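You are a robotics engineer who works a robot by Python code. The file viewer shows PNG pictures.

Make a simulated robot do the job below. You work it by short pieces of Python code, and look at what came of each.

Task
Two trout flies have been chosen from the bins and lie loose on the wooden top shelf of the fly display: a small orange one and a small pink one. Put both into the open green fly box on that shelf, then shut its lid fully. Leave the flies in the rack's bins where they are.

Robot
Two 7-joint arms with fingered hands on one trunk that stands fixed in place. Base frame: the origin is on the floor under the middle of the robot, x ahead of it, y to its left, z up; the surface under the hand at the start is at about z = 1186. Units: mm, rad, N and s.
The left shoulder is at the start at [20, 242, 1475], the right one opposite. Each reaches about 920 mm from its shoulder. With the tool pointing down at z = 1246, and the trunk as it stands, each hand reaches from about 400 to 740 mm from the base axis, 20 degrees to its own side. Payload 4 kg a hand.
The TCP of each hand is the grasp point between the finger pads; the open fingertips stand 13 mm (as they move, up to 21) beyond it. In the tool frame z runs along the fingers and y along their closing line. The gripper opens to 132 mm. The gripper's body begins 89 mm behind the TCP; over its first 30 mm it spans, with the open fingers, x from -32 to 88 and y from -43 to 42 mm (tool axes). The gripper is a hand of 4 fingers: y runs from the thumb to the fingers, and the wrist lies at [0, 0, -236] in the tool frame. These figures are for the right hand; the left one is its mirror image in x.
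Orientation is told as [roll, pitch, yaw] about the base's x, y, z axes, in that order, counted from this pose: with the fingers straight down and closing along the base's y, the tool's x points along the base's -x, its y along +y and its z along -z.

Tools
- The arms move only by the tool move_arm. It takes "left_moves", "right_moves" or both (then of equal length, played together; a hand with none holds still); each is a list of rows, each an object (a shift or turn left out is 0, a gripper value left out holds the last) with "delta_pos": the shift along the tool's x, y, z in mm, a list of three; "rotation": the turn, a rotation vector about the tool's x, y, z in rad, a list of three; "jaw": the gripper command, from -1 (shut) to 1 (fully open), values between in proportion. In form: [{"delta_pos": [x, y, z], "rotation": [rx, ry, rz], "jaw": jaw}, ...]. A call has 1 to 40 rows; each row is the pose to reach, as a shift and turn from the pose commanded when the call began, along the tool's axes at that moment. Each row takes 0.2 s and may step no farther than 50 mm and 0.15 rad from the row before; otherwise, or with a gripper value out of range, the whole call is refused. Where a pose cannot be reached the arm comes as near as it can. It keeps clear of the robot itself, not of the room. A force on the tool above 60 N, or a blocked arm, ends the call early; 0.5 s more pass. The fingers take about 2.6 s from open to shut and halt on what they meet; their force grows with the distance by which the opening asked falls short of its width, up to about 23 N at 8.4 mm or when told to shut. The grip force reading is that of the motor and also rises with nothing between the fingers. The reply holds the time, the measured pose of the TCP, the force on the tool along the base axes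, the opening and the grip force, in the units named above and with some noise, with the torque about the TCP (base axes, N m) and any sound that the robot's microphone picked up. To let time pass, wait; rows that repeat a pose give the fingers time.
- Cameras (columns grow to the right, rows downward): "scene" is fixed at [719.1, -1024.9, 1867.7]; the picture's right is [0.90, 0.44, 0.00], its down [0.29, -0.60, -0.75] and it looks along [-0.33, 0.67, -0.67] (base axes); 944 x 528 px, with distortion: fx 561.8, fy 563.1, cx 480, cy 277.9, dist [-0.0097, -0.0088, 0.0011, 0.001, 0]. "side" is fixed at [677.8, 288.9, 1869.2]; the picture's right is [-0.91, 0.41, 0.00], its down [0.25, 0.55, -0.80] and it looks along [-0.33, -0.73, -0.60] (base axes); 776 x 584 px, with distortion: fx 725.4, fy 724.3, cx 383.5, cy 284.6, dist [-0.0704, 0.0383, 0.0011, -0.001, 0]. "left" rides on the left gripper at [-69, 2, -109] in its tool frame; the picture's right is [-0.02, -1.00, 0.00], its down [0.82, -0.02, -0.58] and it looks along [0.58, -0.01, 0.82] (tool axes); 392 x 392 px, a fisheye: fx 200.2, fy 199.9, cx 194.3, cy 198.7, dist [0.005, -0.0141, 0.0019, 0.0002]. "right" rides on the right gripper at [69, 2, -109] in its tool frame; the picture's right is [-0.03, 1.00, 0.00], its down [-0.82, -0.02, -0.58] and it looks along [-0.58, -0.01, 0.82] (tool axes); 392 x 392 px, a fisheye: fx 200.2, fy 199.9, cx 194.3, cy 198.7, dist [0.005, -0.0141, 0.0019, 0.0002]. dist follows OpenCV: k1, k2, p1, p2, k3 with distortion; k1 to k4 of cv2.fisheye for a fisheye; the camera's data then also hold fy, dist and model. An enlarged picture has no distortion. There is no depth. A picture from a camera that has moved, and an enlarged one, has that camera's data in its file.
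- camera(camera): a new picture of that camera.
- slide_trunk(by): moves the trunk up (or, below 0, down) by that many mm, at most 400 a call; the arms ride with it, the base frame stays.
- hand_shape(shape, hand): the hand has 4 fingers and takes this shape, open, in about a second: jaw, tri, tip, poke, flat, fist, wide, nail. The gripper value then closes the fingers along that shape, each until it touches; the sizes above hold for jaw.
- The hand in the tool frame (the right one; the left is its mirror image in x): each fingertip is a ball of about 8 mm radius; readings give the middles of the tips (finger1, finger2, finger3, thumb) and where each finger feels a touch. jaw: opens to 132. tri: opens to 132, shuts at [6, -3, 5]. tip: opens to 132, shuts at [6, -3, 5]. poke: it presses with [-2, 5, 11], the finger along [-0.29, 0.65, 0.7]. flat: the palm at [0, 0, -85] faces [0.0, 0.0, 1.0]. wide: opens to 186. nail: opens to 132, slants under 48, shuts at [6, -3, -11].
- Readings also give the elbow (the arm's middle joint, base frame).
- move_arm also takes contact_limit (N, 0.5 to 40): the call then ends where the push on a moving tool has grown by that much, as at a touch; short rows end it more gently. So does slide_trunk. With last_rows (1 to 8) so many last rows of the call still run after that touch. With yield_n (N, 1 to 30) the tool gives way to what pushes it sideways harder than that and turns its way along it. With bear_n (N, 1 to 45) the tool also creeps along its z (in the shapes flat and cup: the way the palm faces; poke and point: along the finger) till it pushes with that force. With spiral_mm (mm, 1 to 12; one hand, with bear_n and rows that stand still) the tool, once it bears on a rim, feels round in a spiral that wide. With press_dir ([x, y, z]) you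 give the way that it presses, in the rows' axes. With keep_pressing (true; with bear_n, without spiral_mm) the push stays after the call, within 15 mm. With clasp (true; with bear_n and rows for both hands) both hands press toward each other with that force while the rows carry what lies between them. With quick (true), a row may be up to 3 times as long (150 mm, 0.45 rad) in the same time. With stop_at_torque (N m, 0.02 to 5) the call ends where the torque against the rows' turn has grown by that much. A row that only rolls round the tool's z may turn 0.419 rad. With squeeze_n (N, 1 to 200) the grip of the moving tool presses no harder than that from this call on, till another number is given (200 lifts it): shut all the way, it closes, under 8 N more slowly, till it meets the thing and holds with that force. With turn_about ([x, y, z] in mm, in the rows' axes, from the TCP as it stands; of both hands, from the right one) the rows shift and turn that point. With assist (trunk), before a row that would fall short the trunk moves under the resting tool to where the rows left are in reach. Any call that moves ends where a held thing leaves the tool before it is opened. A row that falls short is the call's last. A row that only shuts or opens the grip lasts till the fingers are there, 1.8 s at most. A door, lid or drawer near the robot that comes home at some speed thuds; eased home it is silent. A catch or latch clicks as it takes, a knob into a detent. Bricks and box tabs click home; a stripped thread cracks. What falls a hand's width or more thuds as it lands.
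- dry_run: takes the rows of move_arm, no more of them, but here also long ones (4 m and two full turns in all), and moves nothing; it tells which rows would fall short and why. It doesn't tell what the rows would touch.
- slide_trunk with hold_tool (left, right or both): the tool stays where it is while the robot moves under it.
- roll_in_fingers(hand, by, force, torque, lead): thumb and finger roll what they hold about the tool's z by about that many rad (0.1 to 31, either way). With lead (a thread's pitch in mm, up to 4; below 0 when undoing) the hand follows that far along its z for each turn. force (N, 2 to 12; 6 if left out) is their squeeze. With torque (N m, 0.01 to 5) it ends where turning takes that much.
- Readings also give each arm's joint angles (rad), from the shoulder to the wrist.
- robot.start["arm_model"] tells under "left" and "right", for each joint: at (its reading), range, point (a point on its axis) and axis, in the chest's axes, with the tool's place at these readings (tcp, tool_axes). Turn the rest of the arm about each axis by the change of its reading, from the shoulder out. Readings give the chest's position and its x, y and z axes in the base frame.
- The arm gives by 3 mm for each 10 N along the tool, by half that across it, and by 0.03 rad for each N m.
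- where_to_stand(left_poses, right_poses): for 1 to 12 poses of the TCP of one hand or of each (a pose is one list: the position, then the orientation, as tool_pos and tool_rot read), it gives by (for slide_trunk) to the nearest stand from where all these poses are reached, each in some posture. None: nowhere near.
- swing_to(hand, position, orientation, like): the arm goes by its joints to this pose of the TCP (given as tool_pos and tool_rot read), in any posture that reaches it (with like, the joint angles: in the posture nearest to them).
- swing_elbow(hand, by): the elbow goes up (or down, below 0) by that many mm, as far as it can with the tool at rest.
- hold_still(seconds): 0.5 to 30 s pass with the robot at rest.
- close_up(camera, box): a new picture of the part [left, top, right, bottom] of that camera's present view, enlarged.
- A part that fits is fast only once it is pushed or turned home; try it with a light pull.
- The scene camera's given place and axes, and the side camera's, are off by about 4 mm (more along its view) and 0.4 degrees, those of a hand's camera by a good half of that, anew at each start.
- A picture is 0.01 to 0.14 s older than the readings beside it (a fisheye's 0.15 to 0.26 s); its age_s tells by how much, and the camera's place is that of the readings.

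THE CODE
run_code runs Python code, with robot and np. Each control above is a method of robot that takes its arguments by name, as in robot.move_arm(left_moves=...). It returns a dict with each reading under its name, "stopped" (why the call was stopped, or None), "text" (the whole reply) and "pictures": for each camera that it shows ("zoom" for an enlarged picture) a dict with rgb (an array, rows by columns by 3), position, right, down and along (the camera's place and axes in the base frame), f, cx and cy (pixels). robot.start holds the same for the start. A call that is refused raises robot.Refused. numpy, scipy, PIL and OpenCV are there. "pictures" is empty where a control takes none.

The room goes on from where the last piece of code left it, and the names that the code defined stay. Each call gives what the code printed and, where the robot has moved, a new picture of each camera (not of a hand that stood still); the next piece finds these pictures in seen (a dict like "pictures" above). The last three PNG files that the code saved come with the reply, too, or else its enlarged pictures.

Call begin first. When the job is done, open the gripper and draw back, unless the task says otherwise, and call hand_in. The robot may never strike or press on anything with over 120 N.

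Request:
begin()

```text
The code runs in /workdir/runs/start0.
t: 0.0
left_tool_pos: [325.4, -32.6, 1429.3]
left_tool_rot: [0.001, 0.0, -0.001]
left_contact_force: [0.4, -0.6, -0.3]
left_ft_torque: [-0.03, 0.02, 0.0]
left_grip_width: 132.2
left_grip_force: 0.0
left_shape: jaw
left_fingertips: [[-18.1, 74.4, 5.8], [18.4, 73.5, 5.4], [17.7, -74.0, 4.4], [-18.1, -74.3, 5.4]]
left_joint angles: [1.855, 0.195, -1.283, 1.874, -1.194, 1.801, 0.192]
left_elbow: [355.7, 281.1, 1580.9]
right_tool_pos: [302.3, -450.4, 1490.2]
right_tool_rot: [0.001, -0.001, -0.001]
right_contact_force: [0.0, -0.9, -0.1]
right_ft_torque: [0.0, 0.01, -0.01]
right_grip_width: 131.8
right_grip_force: 0.0
right_shape: jaw
right_fingertips: [[17.8, 73.7, 5.0], [-17.7, 74.0, 5.4], [-18.5, -74.0, 4.8], [17.7, -74.8, 5.0]]
right_joint angles: [0.286, 2.046, 0.148, 1.955, -0.963, 1.782, 1.988]
right_elbow: [2.3, -555.4, 1639.0]
trunk travel left (down, up): [-700.0, 55.0]
chest position: [0.6, -0.6, 1473.4]
chest axes: [[1.0, -0.0002, -0.0015], [0.0002, 1.0, 0.0001], [0.0015, -0.0001, 1.0]]
at 0 s; pictures: scene, right, left, side
```

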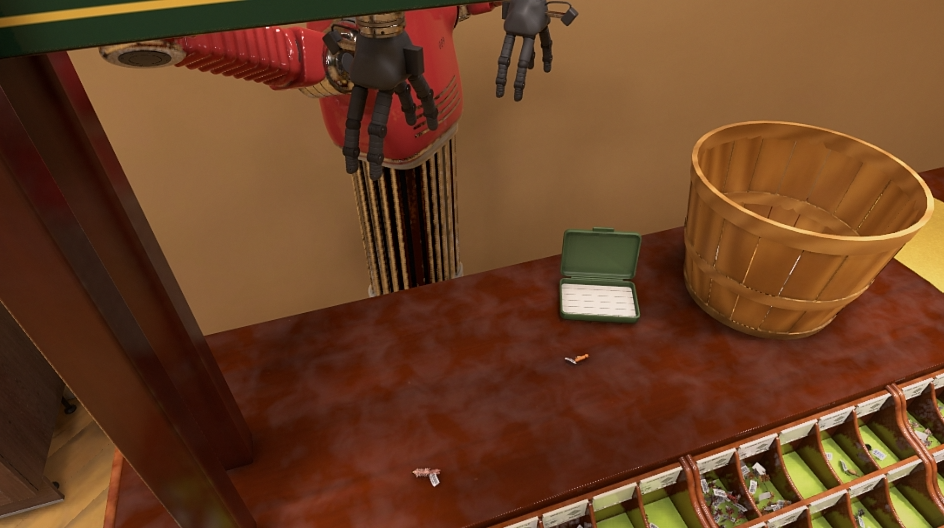

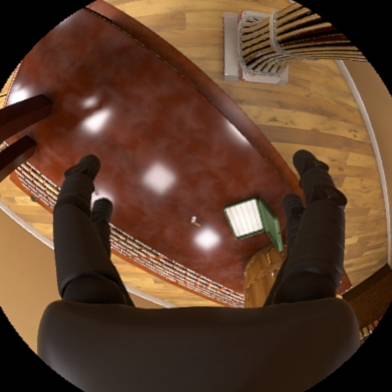

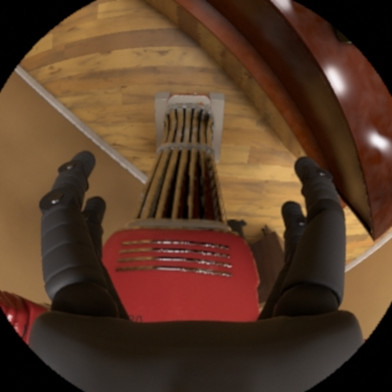

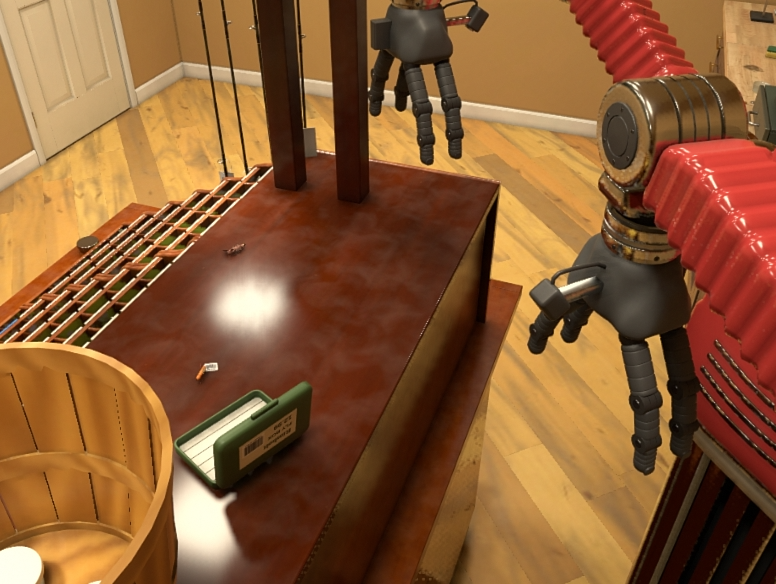

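```python
print(robot.start.keys())
for k,v in robot.start['pictures'].items():
    print(k,{a:(b if a!='rgb' else b.shape) for a,b in v.items()})
print(robot.start['arm_model'])
from PIL import Image
def save(p,name):
    Image.fromarray(np.asarray(p['rgb']).astype(np.uint8)).save(name)
Z={}
Z['s_or']=robot.close_up('scene',[535,330,615,390])['pictures']['zoom']
Z['s_pk']=robot.close_up('scene',[385,445,465,505])['pictures']['zoom']
Z['s_box']=robot.close_up('scene',[530,215,680,335])['pictures']['zoom']
for k in Z: save(Z[k],k+'.png'); print(k,{a:(b if a!='rgb' else b.shape) for a,b in Z[k].items()})
```

```text
dict_keys(['stopped', 'text', 't', 'left_tool_pos', 'left_tool_rot', 'left_contact_force', 'left_ft_torque', 'left_grip_width', 'left_grip_force', 'left_shape', 'left_fingertips', 'left_joint angles', 'left_elbow', 'right_tool_pos', 'right_tool_rot', 'right_contact_force', 'right_ft_torque', 'right_grip_width', 'right_grip_force', 'right_shape', 'right_fingertips', 'right_joint angles', 'right_elbow', 'trunk travel left (down, up)', 'chest position', 'chest axes', 'pictures', 'arm_model'])
scene {'position': array([  719.1, -1024.9,  1867.7]), 'right': array([0.8999, 0.4362, 0.    ]), 'down': array([ 0.2907, -0.5997, -0.7456]), 'along': array([-0.3252,  0.6709, -0.6664]), 'f': 561.8, 'cx': 480.0, 'cy': 277.9, 'fy': 563.1, 'dist': array([-0.0097, -0.0088,  0.0011,  0.001 ,  0.    ]), 'model': 'radial', 'age_s': 0.091, 'rgb': (528, 944, 3)}
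right {'position': array([ 233.8, -447.9, 1599.4]), 'right': array([2.530e-02, 9.997e-01, 2.000e-04]), 'down': array([ 0.8171, -0.0207,  0.5762]), 'along': array([ 0.576 , -0.0145, -0.8173]), 'f': 200.2, 'cx': 194.3, 'cy': 198.7, 'fy': 199.9, 'dist': array([ 0.005 , -0.0141,  0.0019,  0.0002]), 'model': 'fisheye', 'age_s': 0.188, 'rgb': (392, 392, 3)}
left {'position': array([ 394.6,  -32.1, 1537.5]), 'right': array([ 2.480e-02, -9.997e-01,  6.000e-04]), 'down': array([-0.8166, -0.0199,  0.5768]), 'along': array([-0.5767, -0.0148, -0.8169]), 'f': 200.2, 'cx': 194.3, 'cy': 198.7, 'fy': 199.9, 'dist': array([ 0.005 , -0.0141,  0.0019,  0.0002]), 'model': 'fisheye', 'age_s': 0.164, 'rgb': (392, 392, 3)}
side {'position': array([ 677.8,  288.9, 1869.2]), 'right': array([-0.9117,  0.4108,  0.    ]), 'down': array([ 0.2467,  0.5475, -0.7996]), 'along': array([-0.3285, -0.729 , -0.6005]), 'f': 725.4, 'cx': 383.5, 'cy': 284.6, 'fy': 724.3, 'dist': array([-0.0704,  0.0383,  0.0011, -0.001 ,  0.    ]), 'model': 'radial', 'age_s': 0.074, 'rgb': (584, 776, 3)}
{'left': {'at': [1.85511, 0.196, -1.28282, 1.87448, -1.19363, 1.80083, 0.19251], 'range': [[-1.15192, 2.96706], [-0.40143, 2.56563], [-2.56563, 2.56563], [0.03491, 2.51327], [-2.86234, 2.86234], [-2.00713, 2.00713], [-3.00197, 3.00197]], 'point': [[19.2, 170.5, 1.5], [19.2, 242.5, 1.5], [119.0, 263.1, 30.7], [355.1, 282.3, 109.0], [364.2, 179.6, 143.9], [322.7, -32.5, 194.4], [322.8, -32.5, 139.4]], 'axis': [[0.0, -1.0, 0.0001], [-0.281, 0.0001, 0.9597], [-0.9413, -0.1948, -0.2756], [0.3225, -0.2787, -0.9046], [0.1868, 0.9556, -0.2278], [0.9815, -0.1914, 0.0017], [-0.0017, 0.0001, 1.0]], 'slides': [False, False, False, False, False, False, False], 'tcp': [323.2, -32.5, -41.9], 'tool_axes': [[-1.0, 0.0001, -0.0017], [0.0001, 1.0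, -0.0001], [0.0017, -0.0001, -1.0]]}, 'right': {'at': [0.28641, 2.045, 0.148, 1.95564, -0.96325, 1.7825, 1.9888], 'range': [[-1.15192, 2.96706], [-0.40143, 2.56563], [-2.56563, 2.56563], [0.03491, 2.51327], [-2.86234, 2.86234], [-2.00713, 2.00713], [-3.00197, 3.00197]], 'point': [[19.2, -170.3, 1.5], [19.2, -242.3, 1.5], [5.5, -336.7, 48.0], [1.6, -554.8, 168.9], [101.7, -538.0, 208.3], [300.0, -450.1, 255.3], [300.1, -450.0, 200.3]], 'axis': [[0.0, -1.0, 0.0001], [-0.9591, 0.0, -0.2831], [-0.1293, -0.8896, 0.438], [-0.3906, 0.4517, 0.8021], [0.8933, 0.3964, 0.2118], [-0.4055, 0.9141, -0.0005], [0.0018, 0.0002, -1.0]], 'slides': [False, False, False, False, False, False, False], 'tcp': [300.4, -450.0, 18.9], 'tool_axes': [[-1.0, 0.0004, -0.0018], [0.0004, 1.0, 0.0002], [0.0018, 0.0002, -1.0]]}}
Traceback (most recent call last):
  File "code1", line 10, in <module>
    Z['s_or']=robot.close_up('scene',[535,330,615,390])['pictures']['zoom']
              ~~~~~~~~~~~~~~^^^^^^^^^^^^^^^^^^^^^^^^^^^
TypeError: Robot.__getattr__.<locals>.call() takes 0 positional arguments but 2 were given
at 0 s; pictures: none, as the robot has not moved
```

```python
def zoom(cam,box,name=None):
    p=robot.close_up(camera=cam,box=[int(b) for b in box])['pictures']['zoom']
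    if name: Z[name]=p; save(p,name+'.png')
    return p
zoom('scene',[535,330,615,390],'s_or')
zoom('scene',[385,445,465,505],'s_pk')
zoom('scene',[530,215,680,335],'s_box')
for k in Z: print(k,{a:(b if a!='rgb' else b.shape) for a,b in Z[k].items()})
```

```text
s_or {'position': array([  719.1, -1024.9,  1867.7]), 'right': array([0.8999, 0.4362, 0.    ]), 'down': array([ 0.2907, -0.5997, -0.7456]), 'along': array([-0.3252,  0.6709, -0.6664]), 'f': 4912.2, 'cx': -358.1, 'cy': -454.4, 'age_s': 0.091, 'rgb': (523, 944, 3)}
s_pk {'position': array([  719.1, -1024.9,  1867.7]), 'right': array([0.8999, 0.4362, 0.    ]), 'down': array([ 0.2907, -0.5997, -0.7456]), 'along': array([-0.3252,  0.6709, -0.6664]), 'f': 4890.9, 'cx': 952.0, 'cy': -1451.3, 'age_s': 0.091, 'rgb': (523, 944, 3)}
s_box {'position': array([  719.1, -1024.9,  1867.7]), 'right': array([0.8999, 0.4362, 0.    ]), 'down': array([ 0.2907, -0.5997, -0.7456]), 'along': array([-0.3252,  0.6709, -0.6664]), 'f': 2452.6, 'cx': -74.0, 'cy': 274.4, 'age_s': 0.091, 'rgb': (523, 944, 3)}
at 0 s; pictures: s_or.png, s_pk.png, s_box.png
```

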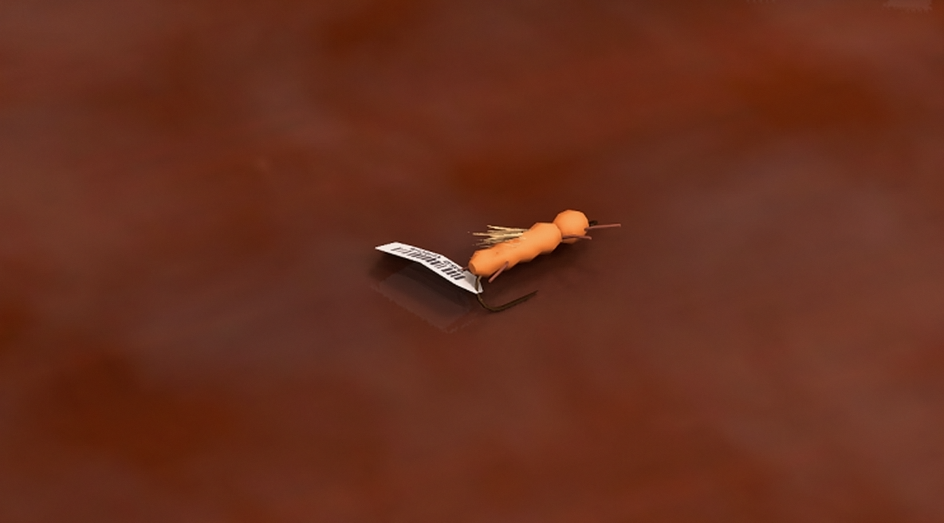

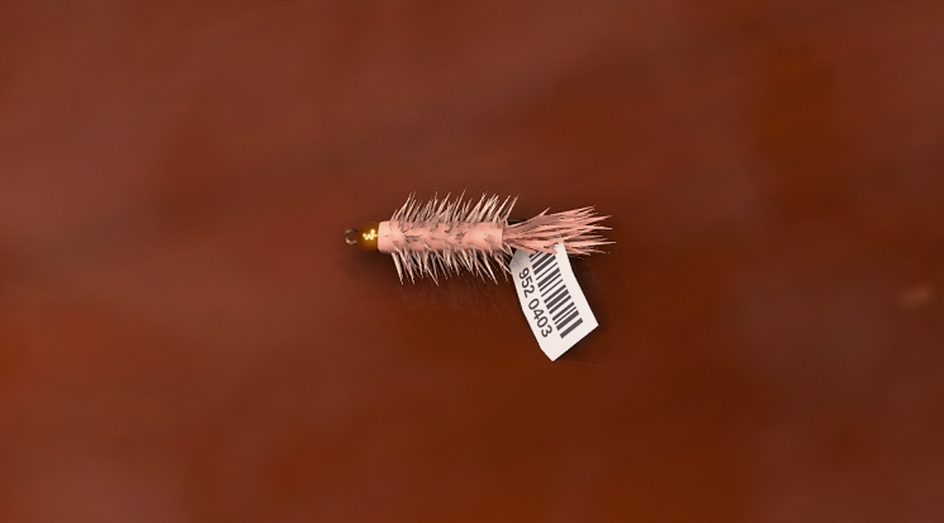

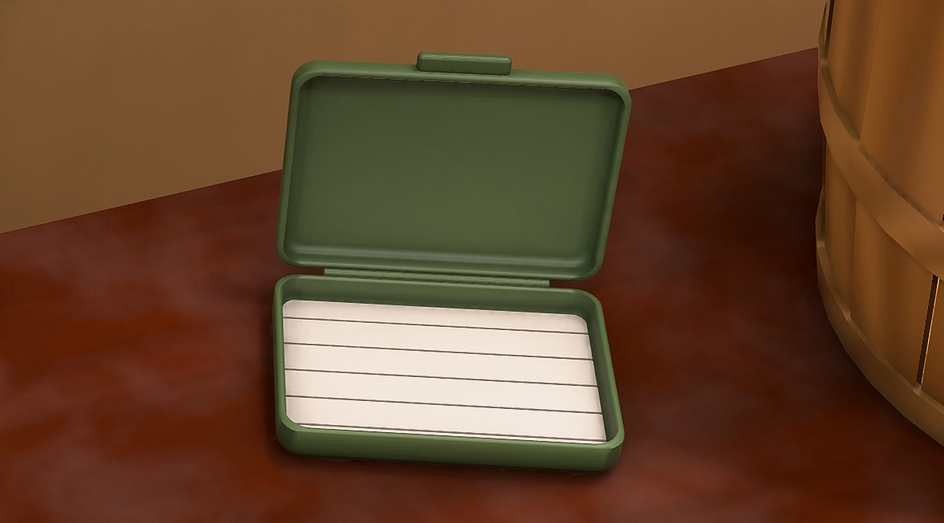

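```python
zoom('side',[165,340,245,400],'d_or')
zoom('side',[195,220,275,280],'d_pk')
zoom('side',[160,365,330,505],'d_box')
for k in Z: print(k,{a:(b if a!='rgb' else b.shape) for a,b in Z[k].items()})
```

```text
s_or {'position': array([  719.1, -1024.9,  1867.7]), 'right': array([0.8999, 0.4362, 0.    ]), 'down': array([ 0.2907, -0.5997, -0.7456]), 'along': array([-0.3252,  0.6709, -0.6664]), 'f': 4912.2, 'cx': -358.1, 'cy': -454.4, 'age_s': 0.091, 'rgb': (523, 944, 3)}
s_pk {'position': array([  719.1, -1024.9,  1867.7]), 'right': array([0.8999, 0.4362, 0.    ]), 'down': array([ 0.2907, -0.5997, -0.7456]), 'along': array([-0.3252,  0.6709, -0.6664]), 'f': 4890.9, 'cx': 952.0, 'cy': -1451.3, 'age_s': 0.091, 'rgb': (523, 944, 3)}
s_box {'position': array([  719.1, -1024.9,  1867.7]), 'right': array([0.8999, 0.4362, 0.    ]), 'down': array([ 0.2907, -0.5997, -0.7456]), 'along': array([-0.3252,  0.6709, -0.6664]), 'f': 2452.6, 'cx': -74.0, 'cy': 274.4, 'age_s': 0.091, 'rgb': (523, 944, 3)}
d_or {'position': array([ 677.8,  288.9, 1869.2]), 'right': array([-0.9117,  0.4108,  0.    ]), 'down': array([ 0.2467,  0.5475, -0.7996]), 'along': array([-0.3285, -0.729 , -0.6005]), 'f': 6937.9, 'cx': 2103.0, 'cy': -529.9, 'age_s': 0.074, 'rgb': (584, 776, 3)}
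d_pk {'position': array([ 677.8,  288.9, 1869.2]), 'right': array([-0.9117,  0.4108,  0.    ]), 'down': array([ 0.2467,  0.5475, -0.7996]), 'along': array([-0.3285, -0.729 , -0.6005]), 'f': 6967.2, 'cx': 1818.8, 'cy': 626.1, 'age_s': 0.074, 'rgb': (584, 776, 3)}
d_box {'position': array([ 677.8,  288.9, 1869.2]), 'right': array([-0.9117,  0.4108,  0.    ]), 'down': array([ 0.2467,  0.5475, -0.7996]), 'along': array([-0.3285, -0.729 , -0.6005]), 'f': 2972.6, 'cx': 960.1, 'cy': -330.1, 'age_s': 0.074, 'rgb': (584, 776, 3)}
at 0 s; pictures: d_or.png, d_pk.png, d_box.png
```

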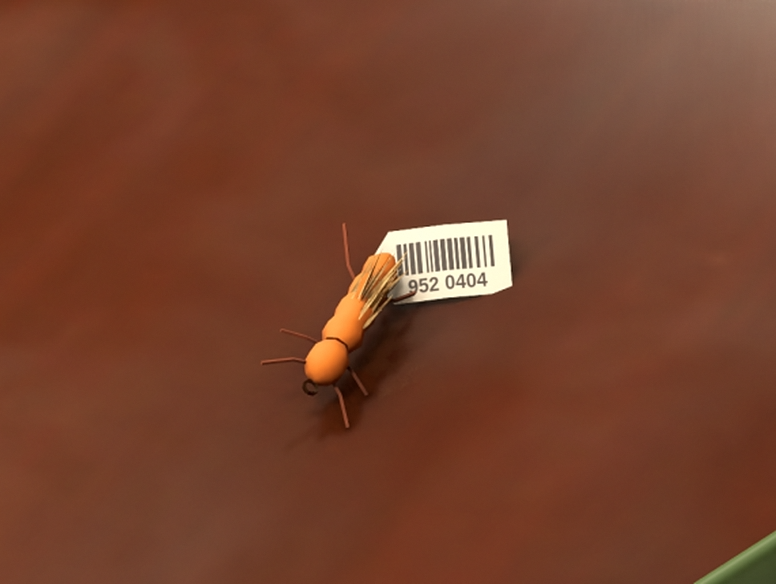

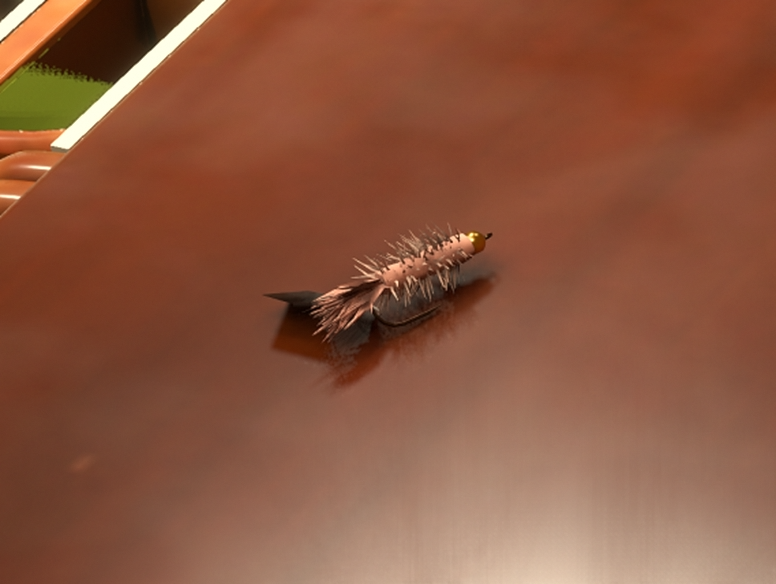

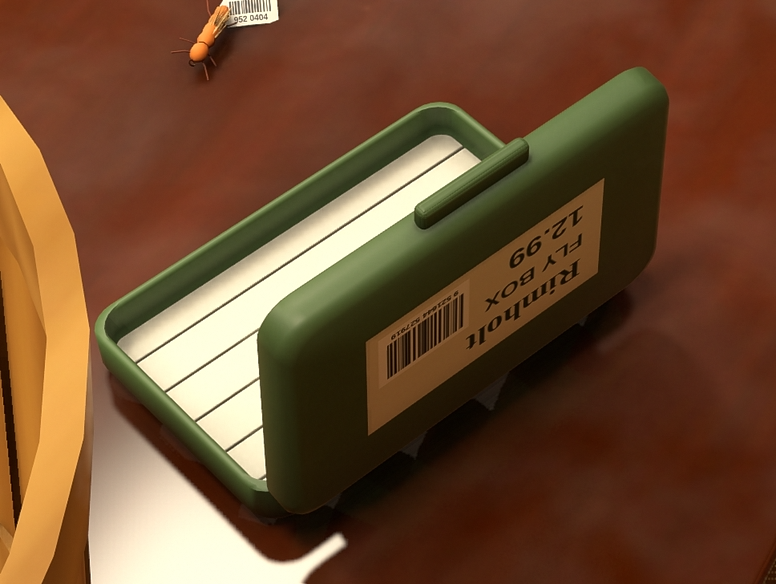

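```python
import cv2
from scipy.spatial.transform import Rotation as Rot
np.set_printoptions(precision=2,suppress=True,linewidth=160)
def ray(p,u,v):
    fy=p.get('fy',p['f'])
    if 'dist' in p and p.get('dist') is not None:
        K=np.array([[p['f'],0,p['cx']],[0,fy,p['cy']],[0,0,1.]])
        pt=np.array([[[u,v]]],float)
        if p.get('model')=='fisheye':
            x,y=cv2.fisheye.undistortPoints(pt,K,np.array(p['dist'],float))[0,0]
        else:
            x,y=cv2.undistortPoints(pt,K,np.array(p['dist'],float))[0,0]
    else:
        x=(u-p['cx'])/p['f']; y=(v-p['cy'])/fy
    d=x*np.array(p['right'])+y*np.array(p['down'])+np.array(p['along'])
    return np.array(p['position'],float),d/np.linalg.norm(d)
def onz(p,u,v,z):
    o,d=ray(p,u,v); return o+d*(z-o[2])/d[2]
def tri(*obs):
    A=np.zeros((3,3));b=np.zeros(3);rs=[]
    for p,u,v in obs:
        o,d=ray(p,u,v);M=np.eye(3)-np.outer(d,d);A+=M;b+=M@o;rs.append((o,M))
    X=np.linalg.solve(A,b)
    return X,[round(float(np.linalg.norm(M@(X-o))),2) for o,M in rs]
def proj(p,X):
    X=np.atleast_2d(np.array(X,float))-np.array(p['position'])
    c=np.stack([X@np.array(p['right']),X@np.array(p['down']),X@np.array(p['along'])],1)
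    fy=p.get('fy',p['f'])
    K=np.array([[p['f'],0,p['cx']],[0,fy,p['cy']],[0,0,1.]])
    if 'dist' in p:
        if p.get('model')=='fisheye':
            return cv2.fisheye.projectPoints(c[None],np.zeros(3),np.zeros(3),K,np.array(p['dist'],float))[0].reshape(-1,2)
        return cv2.projectPoints(c,np.zeros(3),np.zeros(3),K,np.array(p['dist'],float))[0].reshape(-1,2)
    return np.stack([p['f']*c[:,0]/c[:,2]+p['cx'],fy*c[:,1]/c[:,2]+p['cy']],1)
print('or head',tri((Z['s_or'],571,225),(Z['d_or'],326,362)))
print('or tail',tri((Z['s_or'],478,264),(Z['d_or'],383,262)))
print('or tag1',tri((Z['s_or'],375,248),(Z['d_or'],507,220)))
print('or tag2',tri((Z['s_or'],397,242),(Z['d_or'],512,287)))
print('pk bead',tri((Z['s_pk'],370,236),(Z['d_pk'],475,242)))
print('pk bodyend',tri((Z['s_pk'],503,236),(Z['d_pk'],385,277)))
print('pk tail',tri((Z['s_pk'],608,232),(Z['d_pk'],318,322)))
print('tab R',tri((Z['s_box'],510,58),(Z['d_box'],418,208)))
print('tab L',tri((Z['s_box'],419,54),(Z['d_box'],524,140)))
print('box front L',tri((Z['s_box'],283,424),(Z['d_box'],438,103)))
print('box front R',tri((Z['s_box'],619,445),(Z['d_box'],99,322)))
print('lid top L',tri((Z['s_box'],299,67),(Z['d_box'],640,68)))
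print('lid top R',tri((Z['s_box'],624,83),(Z['d_box'],262,325)))
S=robot.start['pictures']
for n,(u,v) in dict(post1=(254,462),post1b=(225,470),edge1=(205,336),edge2=(680,227),front1=(500,525),front2=(930,370),bask1=(688,290),bask2=(770,338),bask3=(830,325)).items():
    print(n,onz(S['scene'],u,v,1186))
for n,(u,v) in dict(postA=(278,188),postA2=(305,187),postB=(340,200),postB2=(368,198),corner=(500,182)).items():
    print(n,onz(S['side'],u,v,1186))
```

```text
or head (array([ 618.22, -440.72, 1197.28]), [0.87, 0.87])
or tail (array([ 606.43, -456.79, 1197.7 ]), [0.76, 0.76])
or tag1 (array([ 588.45, -459.86, 1196.09]), [0.89, 0.89])
or tag2 (array([ 590.43, -452.17, 1190.55]), [0.92, 0.92])
pk bead (array([ 477.16, -725.16, 1196.05]), [0.48, 0.48])
pk bodyend (array([ 495.26, -717.5 , 1198.23]), [0.89, 0.89])
pk tail (array([ 508.91, -709.86, 1197.58]), [0.74, 0.74])
tab R (array([ 589.57, -246.4 , 1302.95]), [1.09, 1.09])
tab L (array([ 557.4 , -258.58, 1302.56]), [0.97, 0.97])
box front L (array([ 555.41, -377.32, 1207.05]), [0.09, 0.09])
box front R (array([ 670.73, -332.46, 1206.73]), [1.71, 1.71])
lid top L (array([ 517.64, -278.27, 1295.91]), [0.31, 0.31])
lid top R (array([ 633.05, -232.22, 1294.97]), [0.37, 0.37])
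post1 [ 274.95 -801.72 1186.  ]
post1b [ 248.49 -827.63 1186.  ]
edge1 [  42.76 -663.13 1186.  ]
edge2 [ 683.81  -22.4  1186.  ]
front1 [ 605.47 -734.73 1186.  ]
front2 [1107.15 -225.93 1186.  ]
bask1 [ 733.39 -206.   1186.  ]
bask2 [ 875.44 -264.11 1186.  ]
bask3 [ 963.74 -189.07 1186.  ]
postA [ 361.37 -904.55 1186.  ]
postA2 [ 312.99 -886.76 1186.  ]
postB [ 269.97 -813.07 1186.  ]
postB2 [ 219.58 -798.42 1186.  ]
corner [ -38.88 -750.63 1186.  ]
at 0 s; pictures: none, as the robot has not moved
```

```python
for uv in [(0,58),(250,28),(490,1)]:
    o,d=ray(S['scene'],*uv)
    for c in (1050,1140,1230,1290):
        t=(c-(o[0]-o[1]))/(d[0]-d[1]); print(uv,c,o+t*d)
r=robot.where_to_stand(right_poses=[[612,-449,1195,0,0,0.94],[488,-720,1195,0,0,0.45],[488,-720,1260,0,0,0.45],[605,-330,1205,0,0,1.94]])
print(r['text'])
r=robot.where_to_stand(right_poses=[[488,-720,1195,0,0,0.45]])
print(r['text'])
zoom('right',[60,130,300,330],'r0')
zoom('side',[200,0,520,240],'d0')
zoom('scene',[0,0,500,280],'s0')
```

```text
(0, 58) 1050 [ 234.57 -815.43 1721.91]
(0, 58) 1140 [ 297.4  -842.6  1740.82]
(0, 58) 1230 [ 360.24 -869.76 1759.72]
(0, 58) 1290 [ 402.13 -887.87 1772.33]
(250, 28) 1050 [ 357.38 -692.62 1721.94]
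(250, 28) 1140 [ 404.29 -735.71 1740.84]
(250, 28) 1230 [ 451.2  -778.8  1759.75]
(250, 28) 1290 [ 482.47 -807.53 1772.35]
(490, 1) 1050 [ 498.94 -551.06 1722.8 ]
(490, 1) 1140 [ 527.49 -612.51 1741.59]
(490, 1) 1230 [ 556.04 -673.96 1760.38]
(490, 1) 1290 [ 575.07 -714.93 1772.91]
by: None
by: None
at 0 s; pictures: scene, side, r0.png, d0.png, s0.png
```

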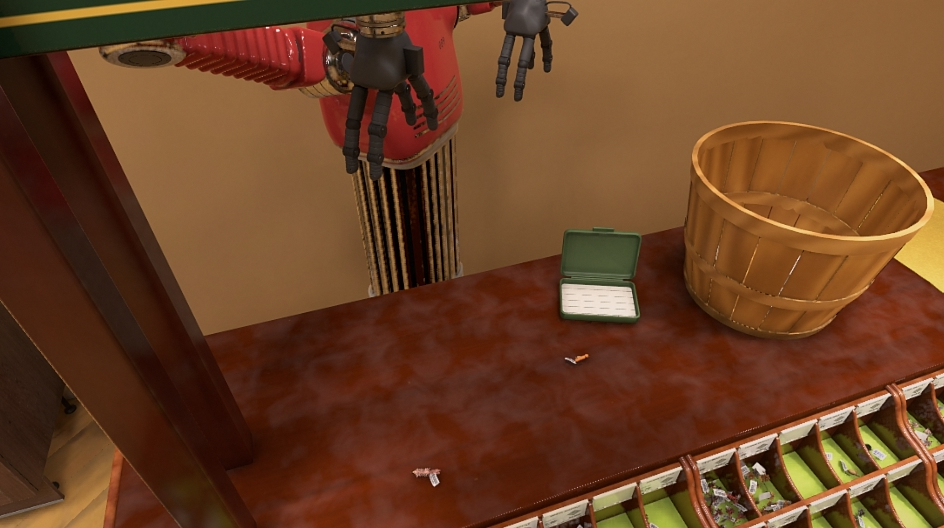

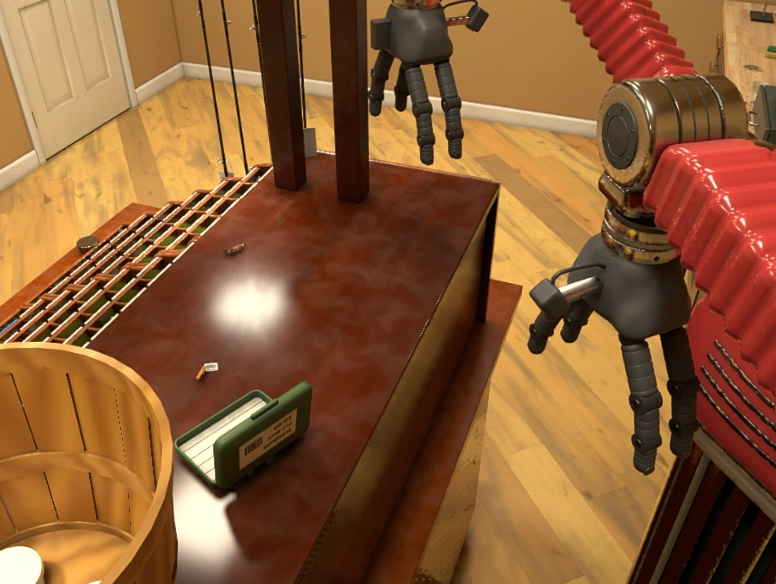

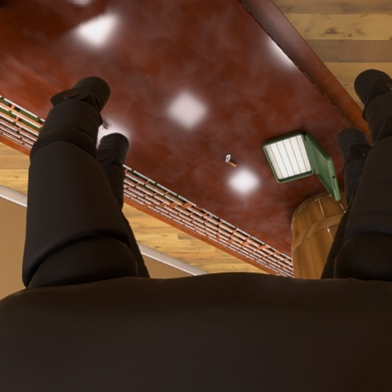

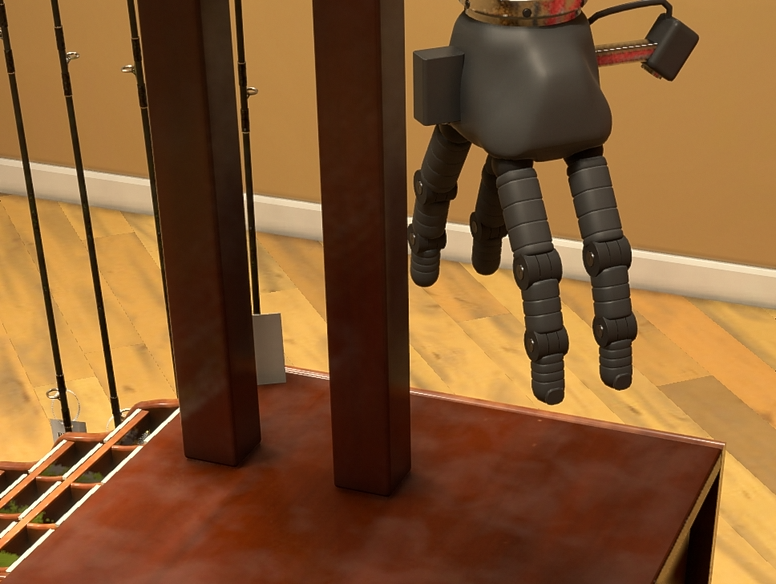

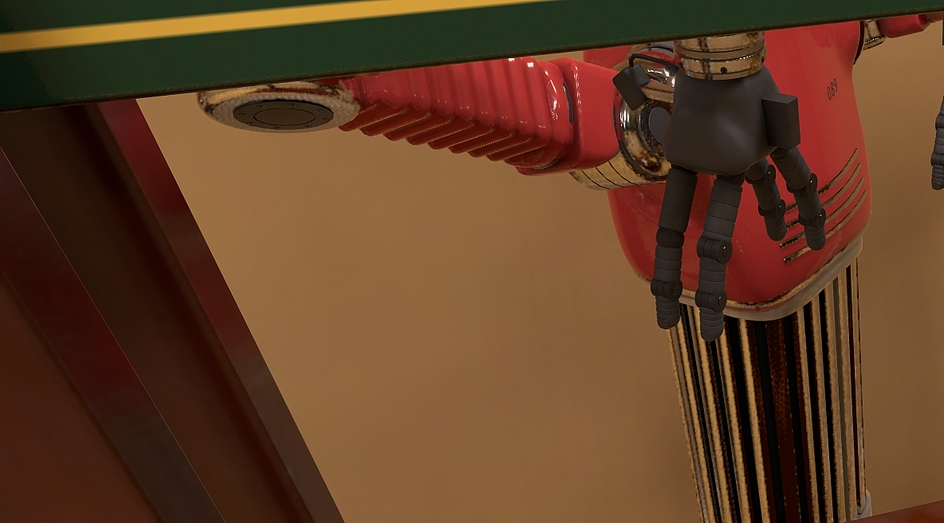

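```python
R0=np.diag([-1.,1,-1])
def Rm(rpy): return Rot.from_euler('xyz',rpy).as_matrix()@R0
def rpy_of(R): return Rot.from_matrix(R@R0).as_euler('xyz')
last=dict(robot.start)
cmd={h:(np.array(last[h+'_tool_pos'],float),Rm([0,0,0])) for h in ('left','right')}
def rel(h,P,R):
    p0,Rc=cmd[h]
    return dict(delta_pos=[float(x) for x in Rc.T@(np.array(P,float)-p0)],rotation=[float(x) for x in Rot.from_matrix(Rc.T@R).as_rotvec()])
def Rlean(yaw,lean,az):
    # fingers point down, leaning by lean toward azimuth az (deg)
    a=np.radians(az); ax=np.array([np.sin(a),-np.cos(a),0])
    return Rot.from_rotvec(ax*np.radians(lean)).as_matrix()@Rm([0,0,np.radians(yaw)])
print(Rlean(0,10,0)[:,2])
def dry(h,poses):
    r=robot.dry_run(**{h+'_moves':[rel(h,P,R) for P,R in poses]}); return r['text']
print(dry('right',[([400,-450,1300],Rlean(54,0,0)),([612,-449,1260],Rlean(54,0,0)),([612,-449,1195],Rlean(54,0,0))]))
print(dry('right',[([400,-450,1300],Rlean(54,0,0)),([605,-330,1300],Rlean(111,0,0)),([605,-330,1205],Rlean(111,0,0))]))
for lean in (0,4,8,12,16):
    print(lean,dry('right',[([400,-450,1300],Rlean(26,0,0)),([488,-720,1250],Rlean(26,lean,-45)),([488,-720,1195],Rlean(26,lean,-45))]))
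```

```text
[ 0.17  0.   -0.98]
right hand would fall short: row 3 (row 3: joint 1, 2 at its end (1 is at the shoulder); short by 9.0 mm and 0.0 rad; another posture of the arm reaches the last pose; with assist the robot looks for a place from which the rows are in reach)
right fingertips at the last pose, as now bent (base frame): [[541.0, -420.0, 1191.0], [562.0, -391.0, 1191.0], [682.0, -478.0, 1191.0], [661.0, -507.0, 1191.0]]
right hand would fall short: row 3 (row 3: joint 1, 2 at its end (1 is at the shoulder); short by 12.0 mm and 0.0 rad; another posture of the arm reaches the last pose; with assist the robot looks for a place from which the rows are in reach)
right fingertips at the last pose, as now bent (base frame): [[542.0, -373.0, 1201.0], [529.0, -339.0, 1201.0], [667.0, -286.0, 1201.0], [680.0, -320.0, 1201.0]]
0 right hand would fall short: row 3 (row 3: joint 1 at its end (1 is at the shoulder); short by 32.0 mm and 0.0 rad; another posture of the arm reaches the last pose; with assist the robot looks for a place from which the rows are in reach)
right fingertips at the last pose, as now bent (base frame): [[439.0, -661.0, 1191.0], [471.0, -645.0, 1191.0], [536.0, -778.0, 1191.0], [503.0, -794.0, 1191.0]]
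4 every row is in reach
right fingertips at the last pose, as now bent (base frame): [[439.0, -661.0, 1186.0], [471.0, -646.0, 1186.0], [536.0, -778.0, 1196.0], [504.0, -794.0, 1195.0]]
8 every row is in reach
right fingertips at the last pose, as now bent (base frame): [[440.0, -662.0, 1180.0], [472.0, -646.0, 1182.0], [536.0, -778.0, 1201.0], [503.0, -794.0, 1200.0]]
12 every row is in reach
right fingertips at the last pose, as now bent (base frame): [[441.0, -663.0, 1175.0], [473.0, -647.0, 1178.0], [535.0, -778.0, 1207.0], [503.0, -794.0, 1204.0]]
16 every row is in reach
right fingertips at the last pose, as now bent (base frame): [[442.0, -664.0, 1170.0], [474.0, -648.0, 1173.0], [535.0, -777.0, 1212.0], [503.0, -793.0, 1209.0]]
at 0 s; pictures: scene, side
```

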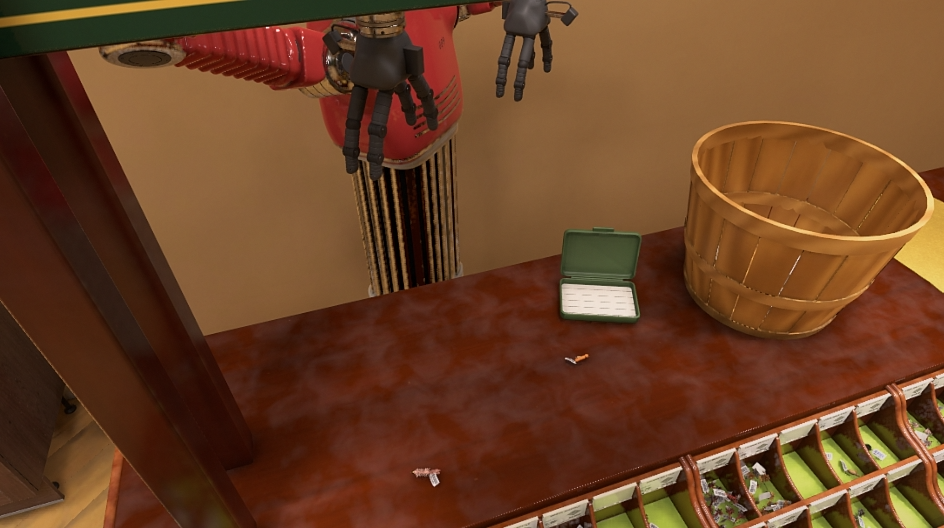

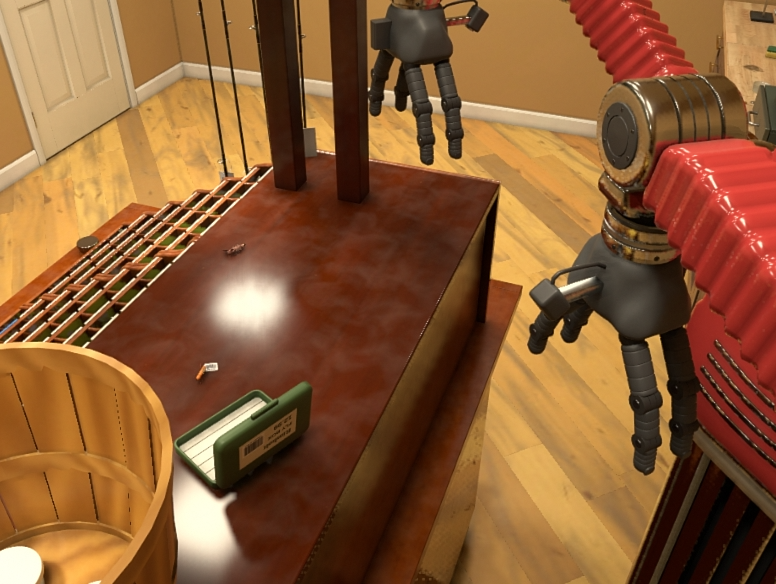

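```python
from scipy.optimize import least_squares
AM=robot.start['arm_model']
def fk(h,q,chest=None):
    m=AM[h]; cp=np.array(last['chest position'] if chest is None else chest,float); ca=np.array(last['chest axes'],float).T
    R=np.eye(3);t=np.zeros(3);pts=[]
    for i in range(7):
        p=np.array(m['point'][i]);a=np.array(m['axis'][i]);a=a/np.linalg.norm(a)
        pts.append(cp+ca@(R@p+t))
        Ri=Rot.from_rotvec(a*(q[i]-m['at'][i])).as_matrix()
        t=R@(p-Ri@p)+t; R=R@Ri
    P=cp+ca@(R@np.array(m['tcp'])+t); T=ca@R@np.array(m['tool_axes']).T
    return P,T,np.array(pts)
def ik(h,P,R,q0,w=0.5,chest=None):
    rg=np.array(AM[h]['range']);q0=np.array(q0,float)
    def f(q):
        p,T,_=fk(h,q,chest)
        return np.r_[p-P,300*Rot.from_matrix(T@R.T).as_rotvec(),w*(q-q0)]
    s=least_squares(f,np.clip(q0,rg[:,0]+.06,rg[:,1]-.06),bounds=(rg[:,0]+.05,rg[:,1]-.05))
    return s.x,np.linalg.norm(s.fun[:6])
print(fk('right',last['right_joint angles'])[0])
rng=np.random.default_rng(0)
rg=np.array(AM['right']['range'])
for P,R in [([612,-449,1195],Rlean(54,0,0)),([605,-330,1205],Rlean(111,0,0)),([488,-720,1195],Rlean(26,0,0)),([488,-720,1195],Rlean(26,5,-45))]:
    print(P)
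    out=[]
    for k in range(14):
        q,e=ik('right',np.array(P),R,rng.uniform(rg[:,0],rg[:,1]),w=0.05)
        if e<1: out.append(np.r_[q,fk('right',q)[2][3]])
    for o in sorted(out,key=lambda o:o[0]): print('  ',o)
```

```text
[ 301.07 -450.74 1492.  ]
[612, -449, 1195]
   [   1.01    0.5    -0.26    0.98   -2.62    1.95    0.54  301.67 -406.6  1334.44]
   [   1.06    0.59   -0.47    0.98   -2.4     1.89    0.63  294.9  -429.41 1350.36]
   [   1.1     0.66   -0.65    0.98    0.9    -1.83   -2.45  290.88 -444.35 1365.76]
   [   1.41   -0.13    1.39    0.98    1.79    1.61   -0.21  370.73 -227.07 1424.28]
   [   1.9     0.65   -2.52    0.98   -0.89    1.16    0.69  304.54 -442.79 1545.09]
[605, -330, 1205]
   [   1.04    0.53   -0.61    1.22   -2.28    1.96   -0.05  303.51 -405.6  1336.99]
   [   1.11   -0.28    0.78    1.22    2.26    1.95   -0.99  339.13 -167.28 1339.67]
   [   1.21   -0.35    0.99    1.22   -1.08   -1.84    2.07  344.05 -145.48 1368.4 ]
   [   1.79    0.68   -2.08    1.22   -1.28    1.29    0.09  308.5  -443.59 1523.24]
   [   1.82   -0.35    2.15    1.22   -1.98   -1.21    2.05  354.07 -145.51 1543.7 ]
   [   1.82   -0.35    2.15    1.22    1.16    1.21   -1.09  354.04 -145.5  1543.83]
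   [   1.92   -0.27    2.37    1.22    0.95    1.1    -1.02  352.37 -168.26 1573.8 ]
   [   1.98    0.53   -2.52    1.22   -0.92    1.08   -0.02  316.95 -407.66 1577.43]
   [   1.98   -0.2     2.52    1.22    0.78    1.03   -0.95  350.37 -188.74 1592.13]
[488, -720, 1195]
   [   1.28    1.04   -1.04    0.57    1.26   -1.6    -2.54  217.87 -534.31 1432.16]
   [   1.43    1.06   -1.44    0.57   -1.61    1.52    0.62  216.31 -537.46 1450.56]
   [   1.5     0.52    1.62    0.57    1.6     1.51    0.02  310.68 -444.95 1451.73]
   [   1.58    1.06   -1.84    0.57   -1.34    1.43    0.61  218.66 -536.83 1468.86]
[488, -720, 1195]
   [  -1.1     2.31   -0.12    0.81   -0.27    1.01    0.43  244.47 -505.96 1554.16]
   [   0.9     0.88   -0.01    0.81    0.51   -1.78   -2.61  215.69 -515.62 1359.84]
   [   1.1     0.53    0.83    0.81    2.61    1.78    0.11  290.15 -442.62 1360.87]
   [   1.38    1.18   -1.39    0.81   -1.66    1.44    0.75  181.17 -557.94 1448.64]
   [   1.41    0.41    1.45    0.81    1.84    1.52   -0.09  328.73 -411.21 1427.92]
   [   1.59    1.18   -1.78    0.81   -1.47    1.35    0.75  183.49 -557.81 1470.97]
   [   1.76    1.15   -2.12    0.81    1.86   -1.28   -2.41  188.55 -554.76 1490.42]
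   [   1.93    0.61    2.52    0.81    0.47    1.03    0.14  290.4  -460.38 1548.63]
at 0 s; pictures: none, as the robot has not moved
```

```python
q0=np.array(last['right_joint angles'])
P1=np.array([420,-450,1350.]);R1=Rlean(54,0,0)
q1,e=ik('right',P1,R1,[1.8,1.0,-1.8,1.6,-1.4,1.5,0.8]);print(q1,e)
for s in np.linspace(0,1,9):
    p,T,pts=fk('right',q0+s*(q1-q0)); print(round(s,2),'tcp',p,'z',T[:,2],'elbow',pts[3],'wrist',pts[5],'x-y',round(pts[5][0]-pts[5][1]))
```

```text
[ 1.98  1.33 -1.73  1.83 -1.41  1.77  1.14] 0.0007720389391885616
0.0 tcp [ 301.07 -450.74 1492.  ] z [ 0.  0. -1.] elbow [   2.32 -555.25 1642.55] wrist [ 300.97 -450.8  1728.4 ] x-y 752
0.12 tcp [ 295.66 -482.25 1466.79] z [ 0.03  0.07 -1.  ] elbow [ -15.49 -571.57 1604.16] wrist [ 288.88 -499.71 1702.45] x-y 789
0.25 tcp [ 298.11 -499.23 1435.68] z [ 0.04  0.14 -0.99] elbow [ -19.08 -584.01 1565.  ] wrist [ 287.49 -533.16 1669.39] x-y 821
0.38 tcp [ 309.35 -502.61 1404.02] z [ 0.05  0.2  -0.98] elbow [  -9.29 -592.37 1529.77] wrist [ 298.11 -549.71 1635.41] x-y 848
0.5 tcp [ 327.92 -495.15 1376.5 ] z [ 0.04  0.23 -0.97] elbow [  11.55 -596.67 1502.58] wrist [ 318.98 -549.8  1606.32] x-y 869
0.62 tcp [ 351.01 -481.05 1356.27] z [ 0.02  0.23 -0.97] elbow [  39.93 -597.08 1486.55] wrist [ 346.14 -535.65 1586.22] x-y 882
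0.75 tcp [ 375.57 -465.4  1344.84] z [ 0.    0.19 -0.98] elbow [  71.59 -593.94 1483.45] wrist [ 374.71 -511.01 1576.79] x-y 886
0.88 tcp [ 399.14 -453.47 1342.66] z [-0.    0.11 -0.99] elbow [ 102.01 -587.68 1493.59] wrist [ 400.31 -480.69 1577.48] x-y 881
1.0 tcp [ 420. -450. 1350.] z [-0.  0. -1.] elbow [ 126.87 -578.8  1515.89] wrist [ 419.99 -450.05 1586.4 ] x-y 870
at 0 s; pictures: none, as the robot has not moved
```

```python
def upd(r,show=True,h='right'):
    for k,v in r.items():
        if k!='pictures': last[k]=v
    if show:
        print('t',r.get('t'),'stop:',r.get('stopped'),'| pos',r.get(h+'_tool_pos'),'rot',r.get(h+'_tool_rot'),'F',r.get(h+'_contact_force'),'w',r.get(h+'_grip_width'),'gf',r.get(h+'_grip_force'))
        for ln in r['text'].split('\n'):
            if any(s in ln.lower() for s in ('sound','touch','short','heard','click','thud','left the')): print('   >>',ln)
    return r
r=upd(robot.swing_to(hand='right',position=[float(x) for x in P1],orientation=[float(x) for x in rpy_of(R1)],like=[float(x) for x in q1]))
cmd['right']=(P1.copy(),R1.copy())
print(r['text'])
r=upd(robot.hand_shape(shape='nail',hand='right'))
print(r['text'])
```

```text
t 5.4 stop: None | pos [418.4, -450.2, 1350.1] rot [0.002, 0.002, 0.94] F [-0.3, 0.3, -0.3] w 131.8 gf 0.0
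t: 5.4
left_tool_pos: [325.7, -32.5, 1428.9]
left_tool_rot: [0.001, 0.002, -0.001]
left_contact_force: [0.3, 0.1, -0.3]
left_ft_torque: [0.01, 0.0, -0.01]
left_grip_width: 132.2
left_grip_force: 0.1
left_shape: jaw
left_fingertips: [[-18.1, 74.4, 5.8], [18.4, 73.5, 5.4], [17.7, -74.0, 4.4], [-18.1, -74.3, 5.4]]
left_joint angles: [1.833, 0.197, -1.286, 1.888, -1.213, 1.798, 0.199]
left_elbow: [359.8, 281.1, 1583.3]
right_tool_pos: [418.4, -450.2, 1350.1]
right_tool_rot: [0.002, 0.002, 0.94]
right_contact_force: [-0.3, 0.3, -0.3]
right_ft_torque: [0.01, 0.0, -0.04]
right_grip_width: 131.8
right_grip_force: 0.0
right_shape: jaw
right_fingertips: [[17.8, 73.7, 5.0], [-17.7, 74.0, 5.4], [-18.5, -74.0, 4.8], [17.7, -74.8, 5.0]]
right_joint angles: [1.787, 1.337, -1.524, 1.838, -1.45, 1.806, 1.147]
right_elbow: [128.4, -579.0, 1509.4]
trunk travel left (down, up): [-700.0, 55.0]
chest position: [0.5, 1.1, 1481.7]
chest axes: [[1.0, -0.0001, -0.0013], [0.0001, 1.0, 0.0001], [0.0013, -0.0001, 1.0]]
t 6.3 stop: None | pos [418.7, -450.1, 1350.1] rot [0.004, 0.002, 0.94] F [-0.7, 0.1, -0.4] w 131.8 gf 0.1
t: 6.3
left_tool_pos: [325.9, -32.5, 1428.9]
left_tool_rot: [0.001, 0.002, -0.001]
left_contact_force: [-0.5, 0.5, 0.0]
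left_ft_torque: [0.01, 0.01, -0.04]
left_grip_width: 132.2
left_grip_force: 0.0
left_shape: jaw
left_fingertips: [[-18.1, 74.4, 5.8], [18.4, 73.5, 5.4], [17.7, -74.0, 4.4], [-18.1, -74.3, 5.4]]
left_joint angles: [1.833, 0.197, -1.286, 1.888, -1.213, 1.798, 0.199]
left_elbow: [359.9, 282.6, 1583.0]
right_tool_pos: [418.7, -450.1, 1350.1]
right_tool_rot: [0.004, 0.002, 0.94]
right_contact_force: [-0.7, 0.1, -0.4]
right_ft_torque: [0.02, 0.02, 0.01]
right_grip_width: 131.8
right_grip_force: 0.1
right_shape: nail
right_fingertips: [[17.8, 73.7, 5.0], [-17.7, 74.0, 5.4], [-18.5, -74.0, 4.8], [17.7, -74.8, 5.0]]
right_joint angles: [1.787, 1.337, -1.524, 1.838, -1.45, 1.808, 1.147]
right_elbow: [128.4, -579.0, 1509.4]
trunk travel left (down, up): [-709.0, 47.0]
chest position: [0.7, 1.1, 1481.7]
chest axes: [[1.0, -0.0001, -0.0015], [0.0001, 1.0, 0.0001], [0.0015, -0.0001, 1.0]]
at 6 s; pictures: scene, right, side
```

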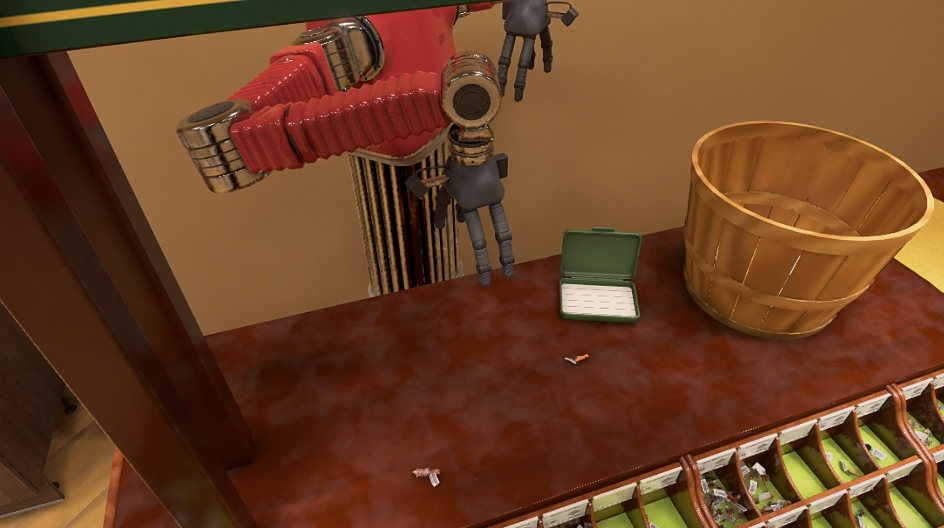

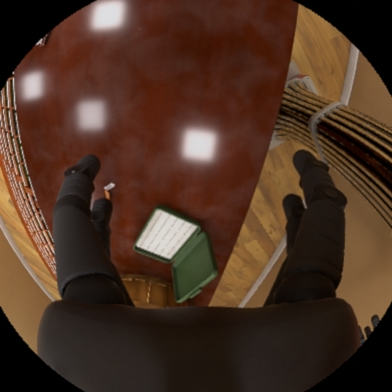

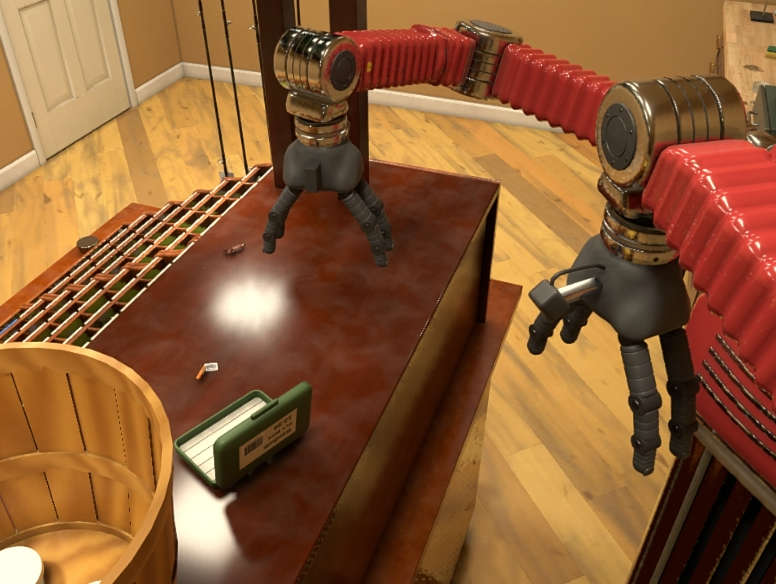

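```python
def J(w): return float(np.clip(-1+2*w/132.,-1,1))
def rows_to(h,poses,step=30,astep=0.1,jaw=None):
    p0,Rc=cmd[h]; rows=[]; pa,Ra=p0,Rc
    for P,R in poses:
        P=np.array(P,float); R=Ra if R is None else R
        rv=Rot.from_matrix(Ra.T@R).as_rotvec()
        n=max(1,int(np.ceil(max(np.linalg.norm(P-pa)/step,np.linalg.norm(rv)/astep))))
        for i in range(1,n+1):
            row=rel(h,pa+(P-pa)*i/n,Ra@Rot.from_rotvec(rv*i/n).as_matrix())
            if jaw is not None: row['jaw']=jaw
            rows.append(row)
        pa,Ra=P,R
    return rows,(pa,Ra)
def meas(h='right'): return np.array(last[h+'_tool_pos'],float),Rm(last[h+'_tool_rot'])
def go(poses,h='right',step=30,astep=0.1,jaw=None,hold=0,show=True,**kw):
    rows,end=rows_to(h,poses,step,astep,jaw)
    rows+= [rows[-1]]*hold
    r=upd(robot.move_arm(**{h+'_moves':rows},**kw),show,h)
    if r['stopped'] or 'bear_n' in kw or 'yield_n' in kw or np.linalg.norm(meas(h)[0]-end[0])>5: cmd[h]=meas(h); print('   (cmd reset to measured)')
    else: cmd[h]=end
    return r
def grip(w,h='right',n=1,**kw):
    return upd(robot.move_arm(**{h+'_moves':[{'jaw':J(w)}]*n},**kw),True,h)
for w in (60,40,30,20,10,0,22):
    r=grip(w,n=3); print(w,r['right_fingertips'])
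p=robot.camera(camera='side')['pictures']['side']
c=proj(p,cmd['right'][0]+[0,0,30])[0]
zoom('side',[c[0]-90,c[1]-80,c[0]+90,c[1]+60],'h1')
c=proj(S['scene'],cmd['right'][0]+[0,0,30])[0]
zoom('scene',[c[0]-90,c[1]-80,c[0]+90,c[1]+50],'h2')
```

```text
t 8.5 stop: None | pos [418.7, -450.1, 1350.1] rot [0.004, 0.002, 0.94] F [0.7, -0.1, -0.5] w 59.9 gf 0.0
60 [[18.1, 38.1, -1.8], [-17.6, 38.2, -1.8], [-18.4, -37.9, -1.2], [17.9, -38.4, -1.7]]
t 10.1 stop: None | pos [418.7, -450.1, 1350.1] rot [0.004, 0.002, 0.94] F [-0.9, 0.7, -0.2] w 40.5 gf 0.1
40 [[18.0, 28.2, -11.5], [-18.9, 28.1, -11.0], [-17.1, -27.7, -10.8], [18.1, -28.0, -11.4]]
t 11.5 stop: None | pos [418.7, -450.1, 1350.1] rot [0.004, 0.002, 0.94] F [-0.6, -0.5, 0.3] w 30.6 gf 0.0
30 [[18.5, 23.0, -11.6], [-17.3, 23.4, -10.4], [-18.3, -23.0, -11.4], [18.0, -23.0, -11.8]]
t 12.9 stop: None | pos [418.7, -450.0, 1350.1] rot [0.004, 0.002, 0.94] F [-0.1, 0.2, 0.2] w 19.5 gf 0.0
20 [[18.4, 17.6, -11.4], [-18.4, 17.7, -10.8], [-18.4, -17.8, -10.8], [18.1, -16.8, -10.3]]
t 14.3 stop: None | pos [418.7, -450.0, 1350.1] rot [0.004, 0.002, 0.94] F [0.4, 0.0, 0.8] w 9.5 gf 0.0
10 [[17.4, 13.4, -10.3], [-18.2, 13.5, -9.4], [-18.5, -13.1, -10.1], [17.8, -13.1, -10.6]]
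t 15.8 stop: None | pos [418.7, -450.0, 1350.1] rot [0.004, 0.002, 0.94] F [-0.1, 0.5, -0.5] w 0.0 gf 23.1
0 [[18.0, 5.4, -12.1], [-17.6, 6.5, -10.7], [-17.2, -5.8, -9.7], [17.6, -4.9, -11.7]]
t 17.4 stop: None | pos [418.7, -450.0, 1350.1] rot [0.004, 0.002, 0.94] F [-0.3, 0.1, -0.1] w 20.6 gf 0.0
22 [[18.1, 19.1, -10.7], [-18.3, 18.7, -10.9], [-17.1, -19.6, -11.2], [17.4, -18.8, -11.0]]
at 17 s; pictures: scene, right, side, h1.png, h2.png
```

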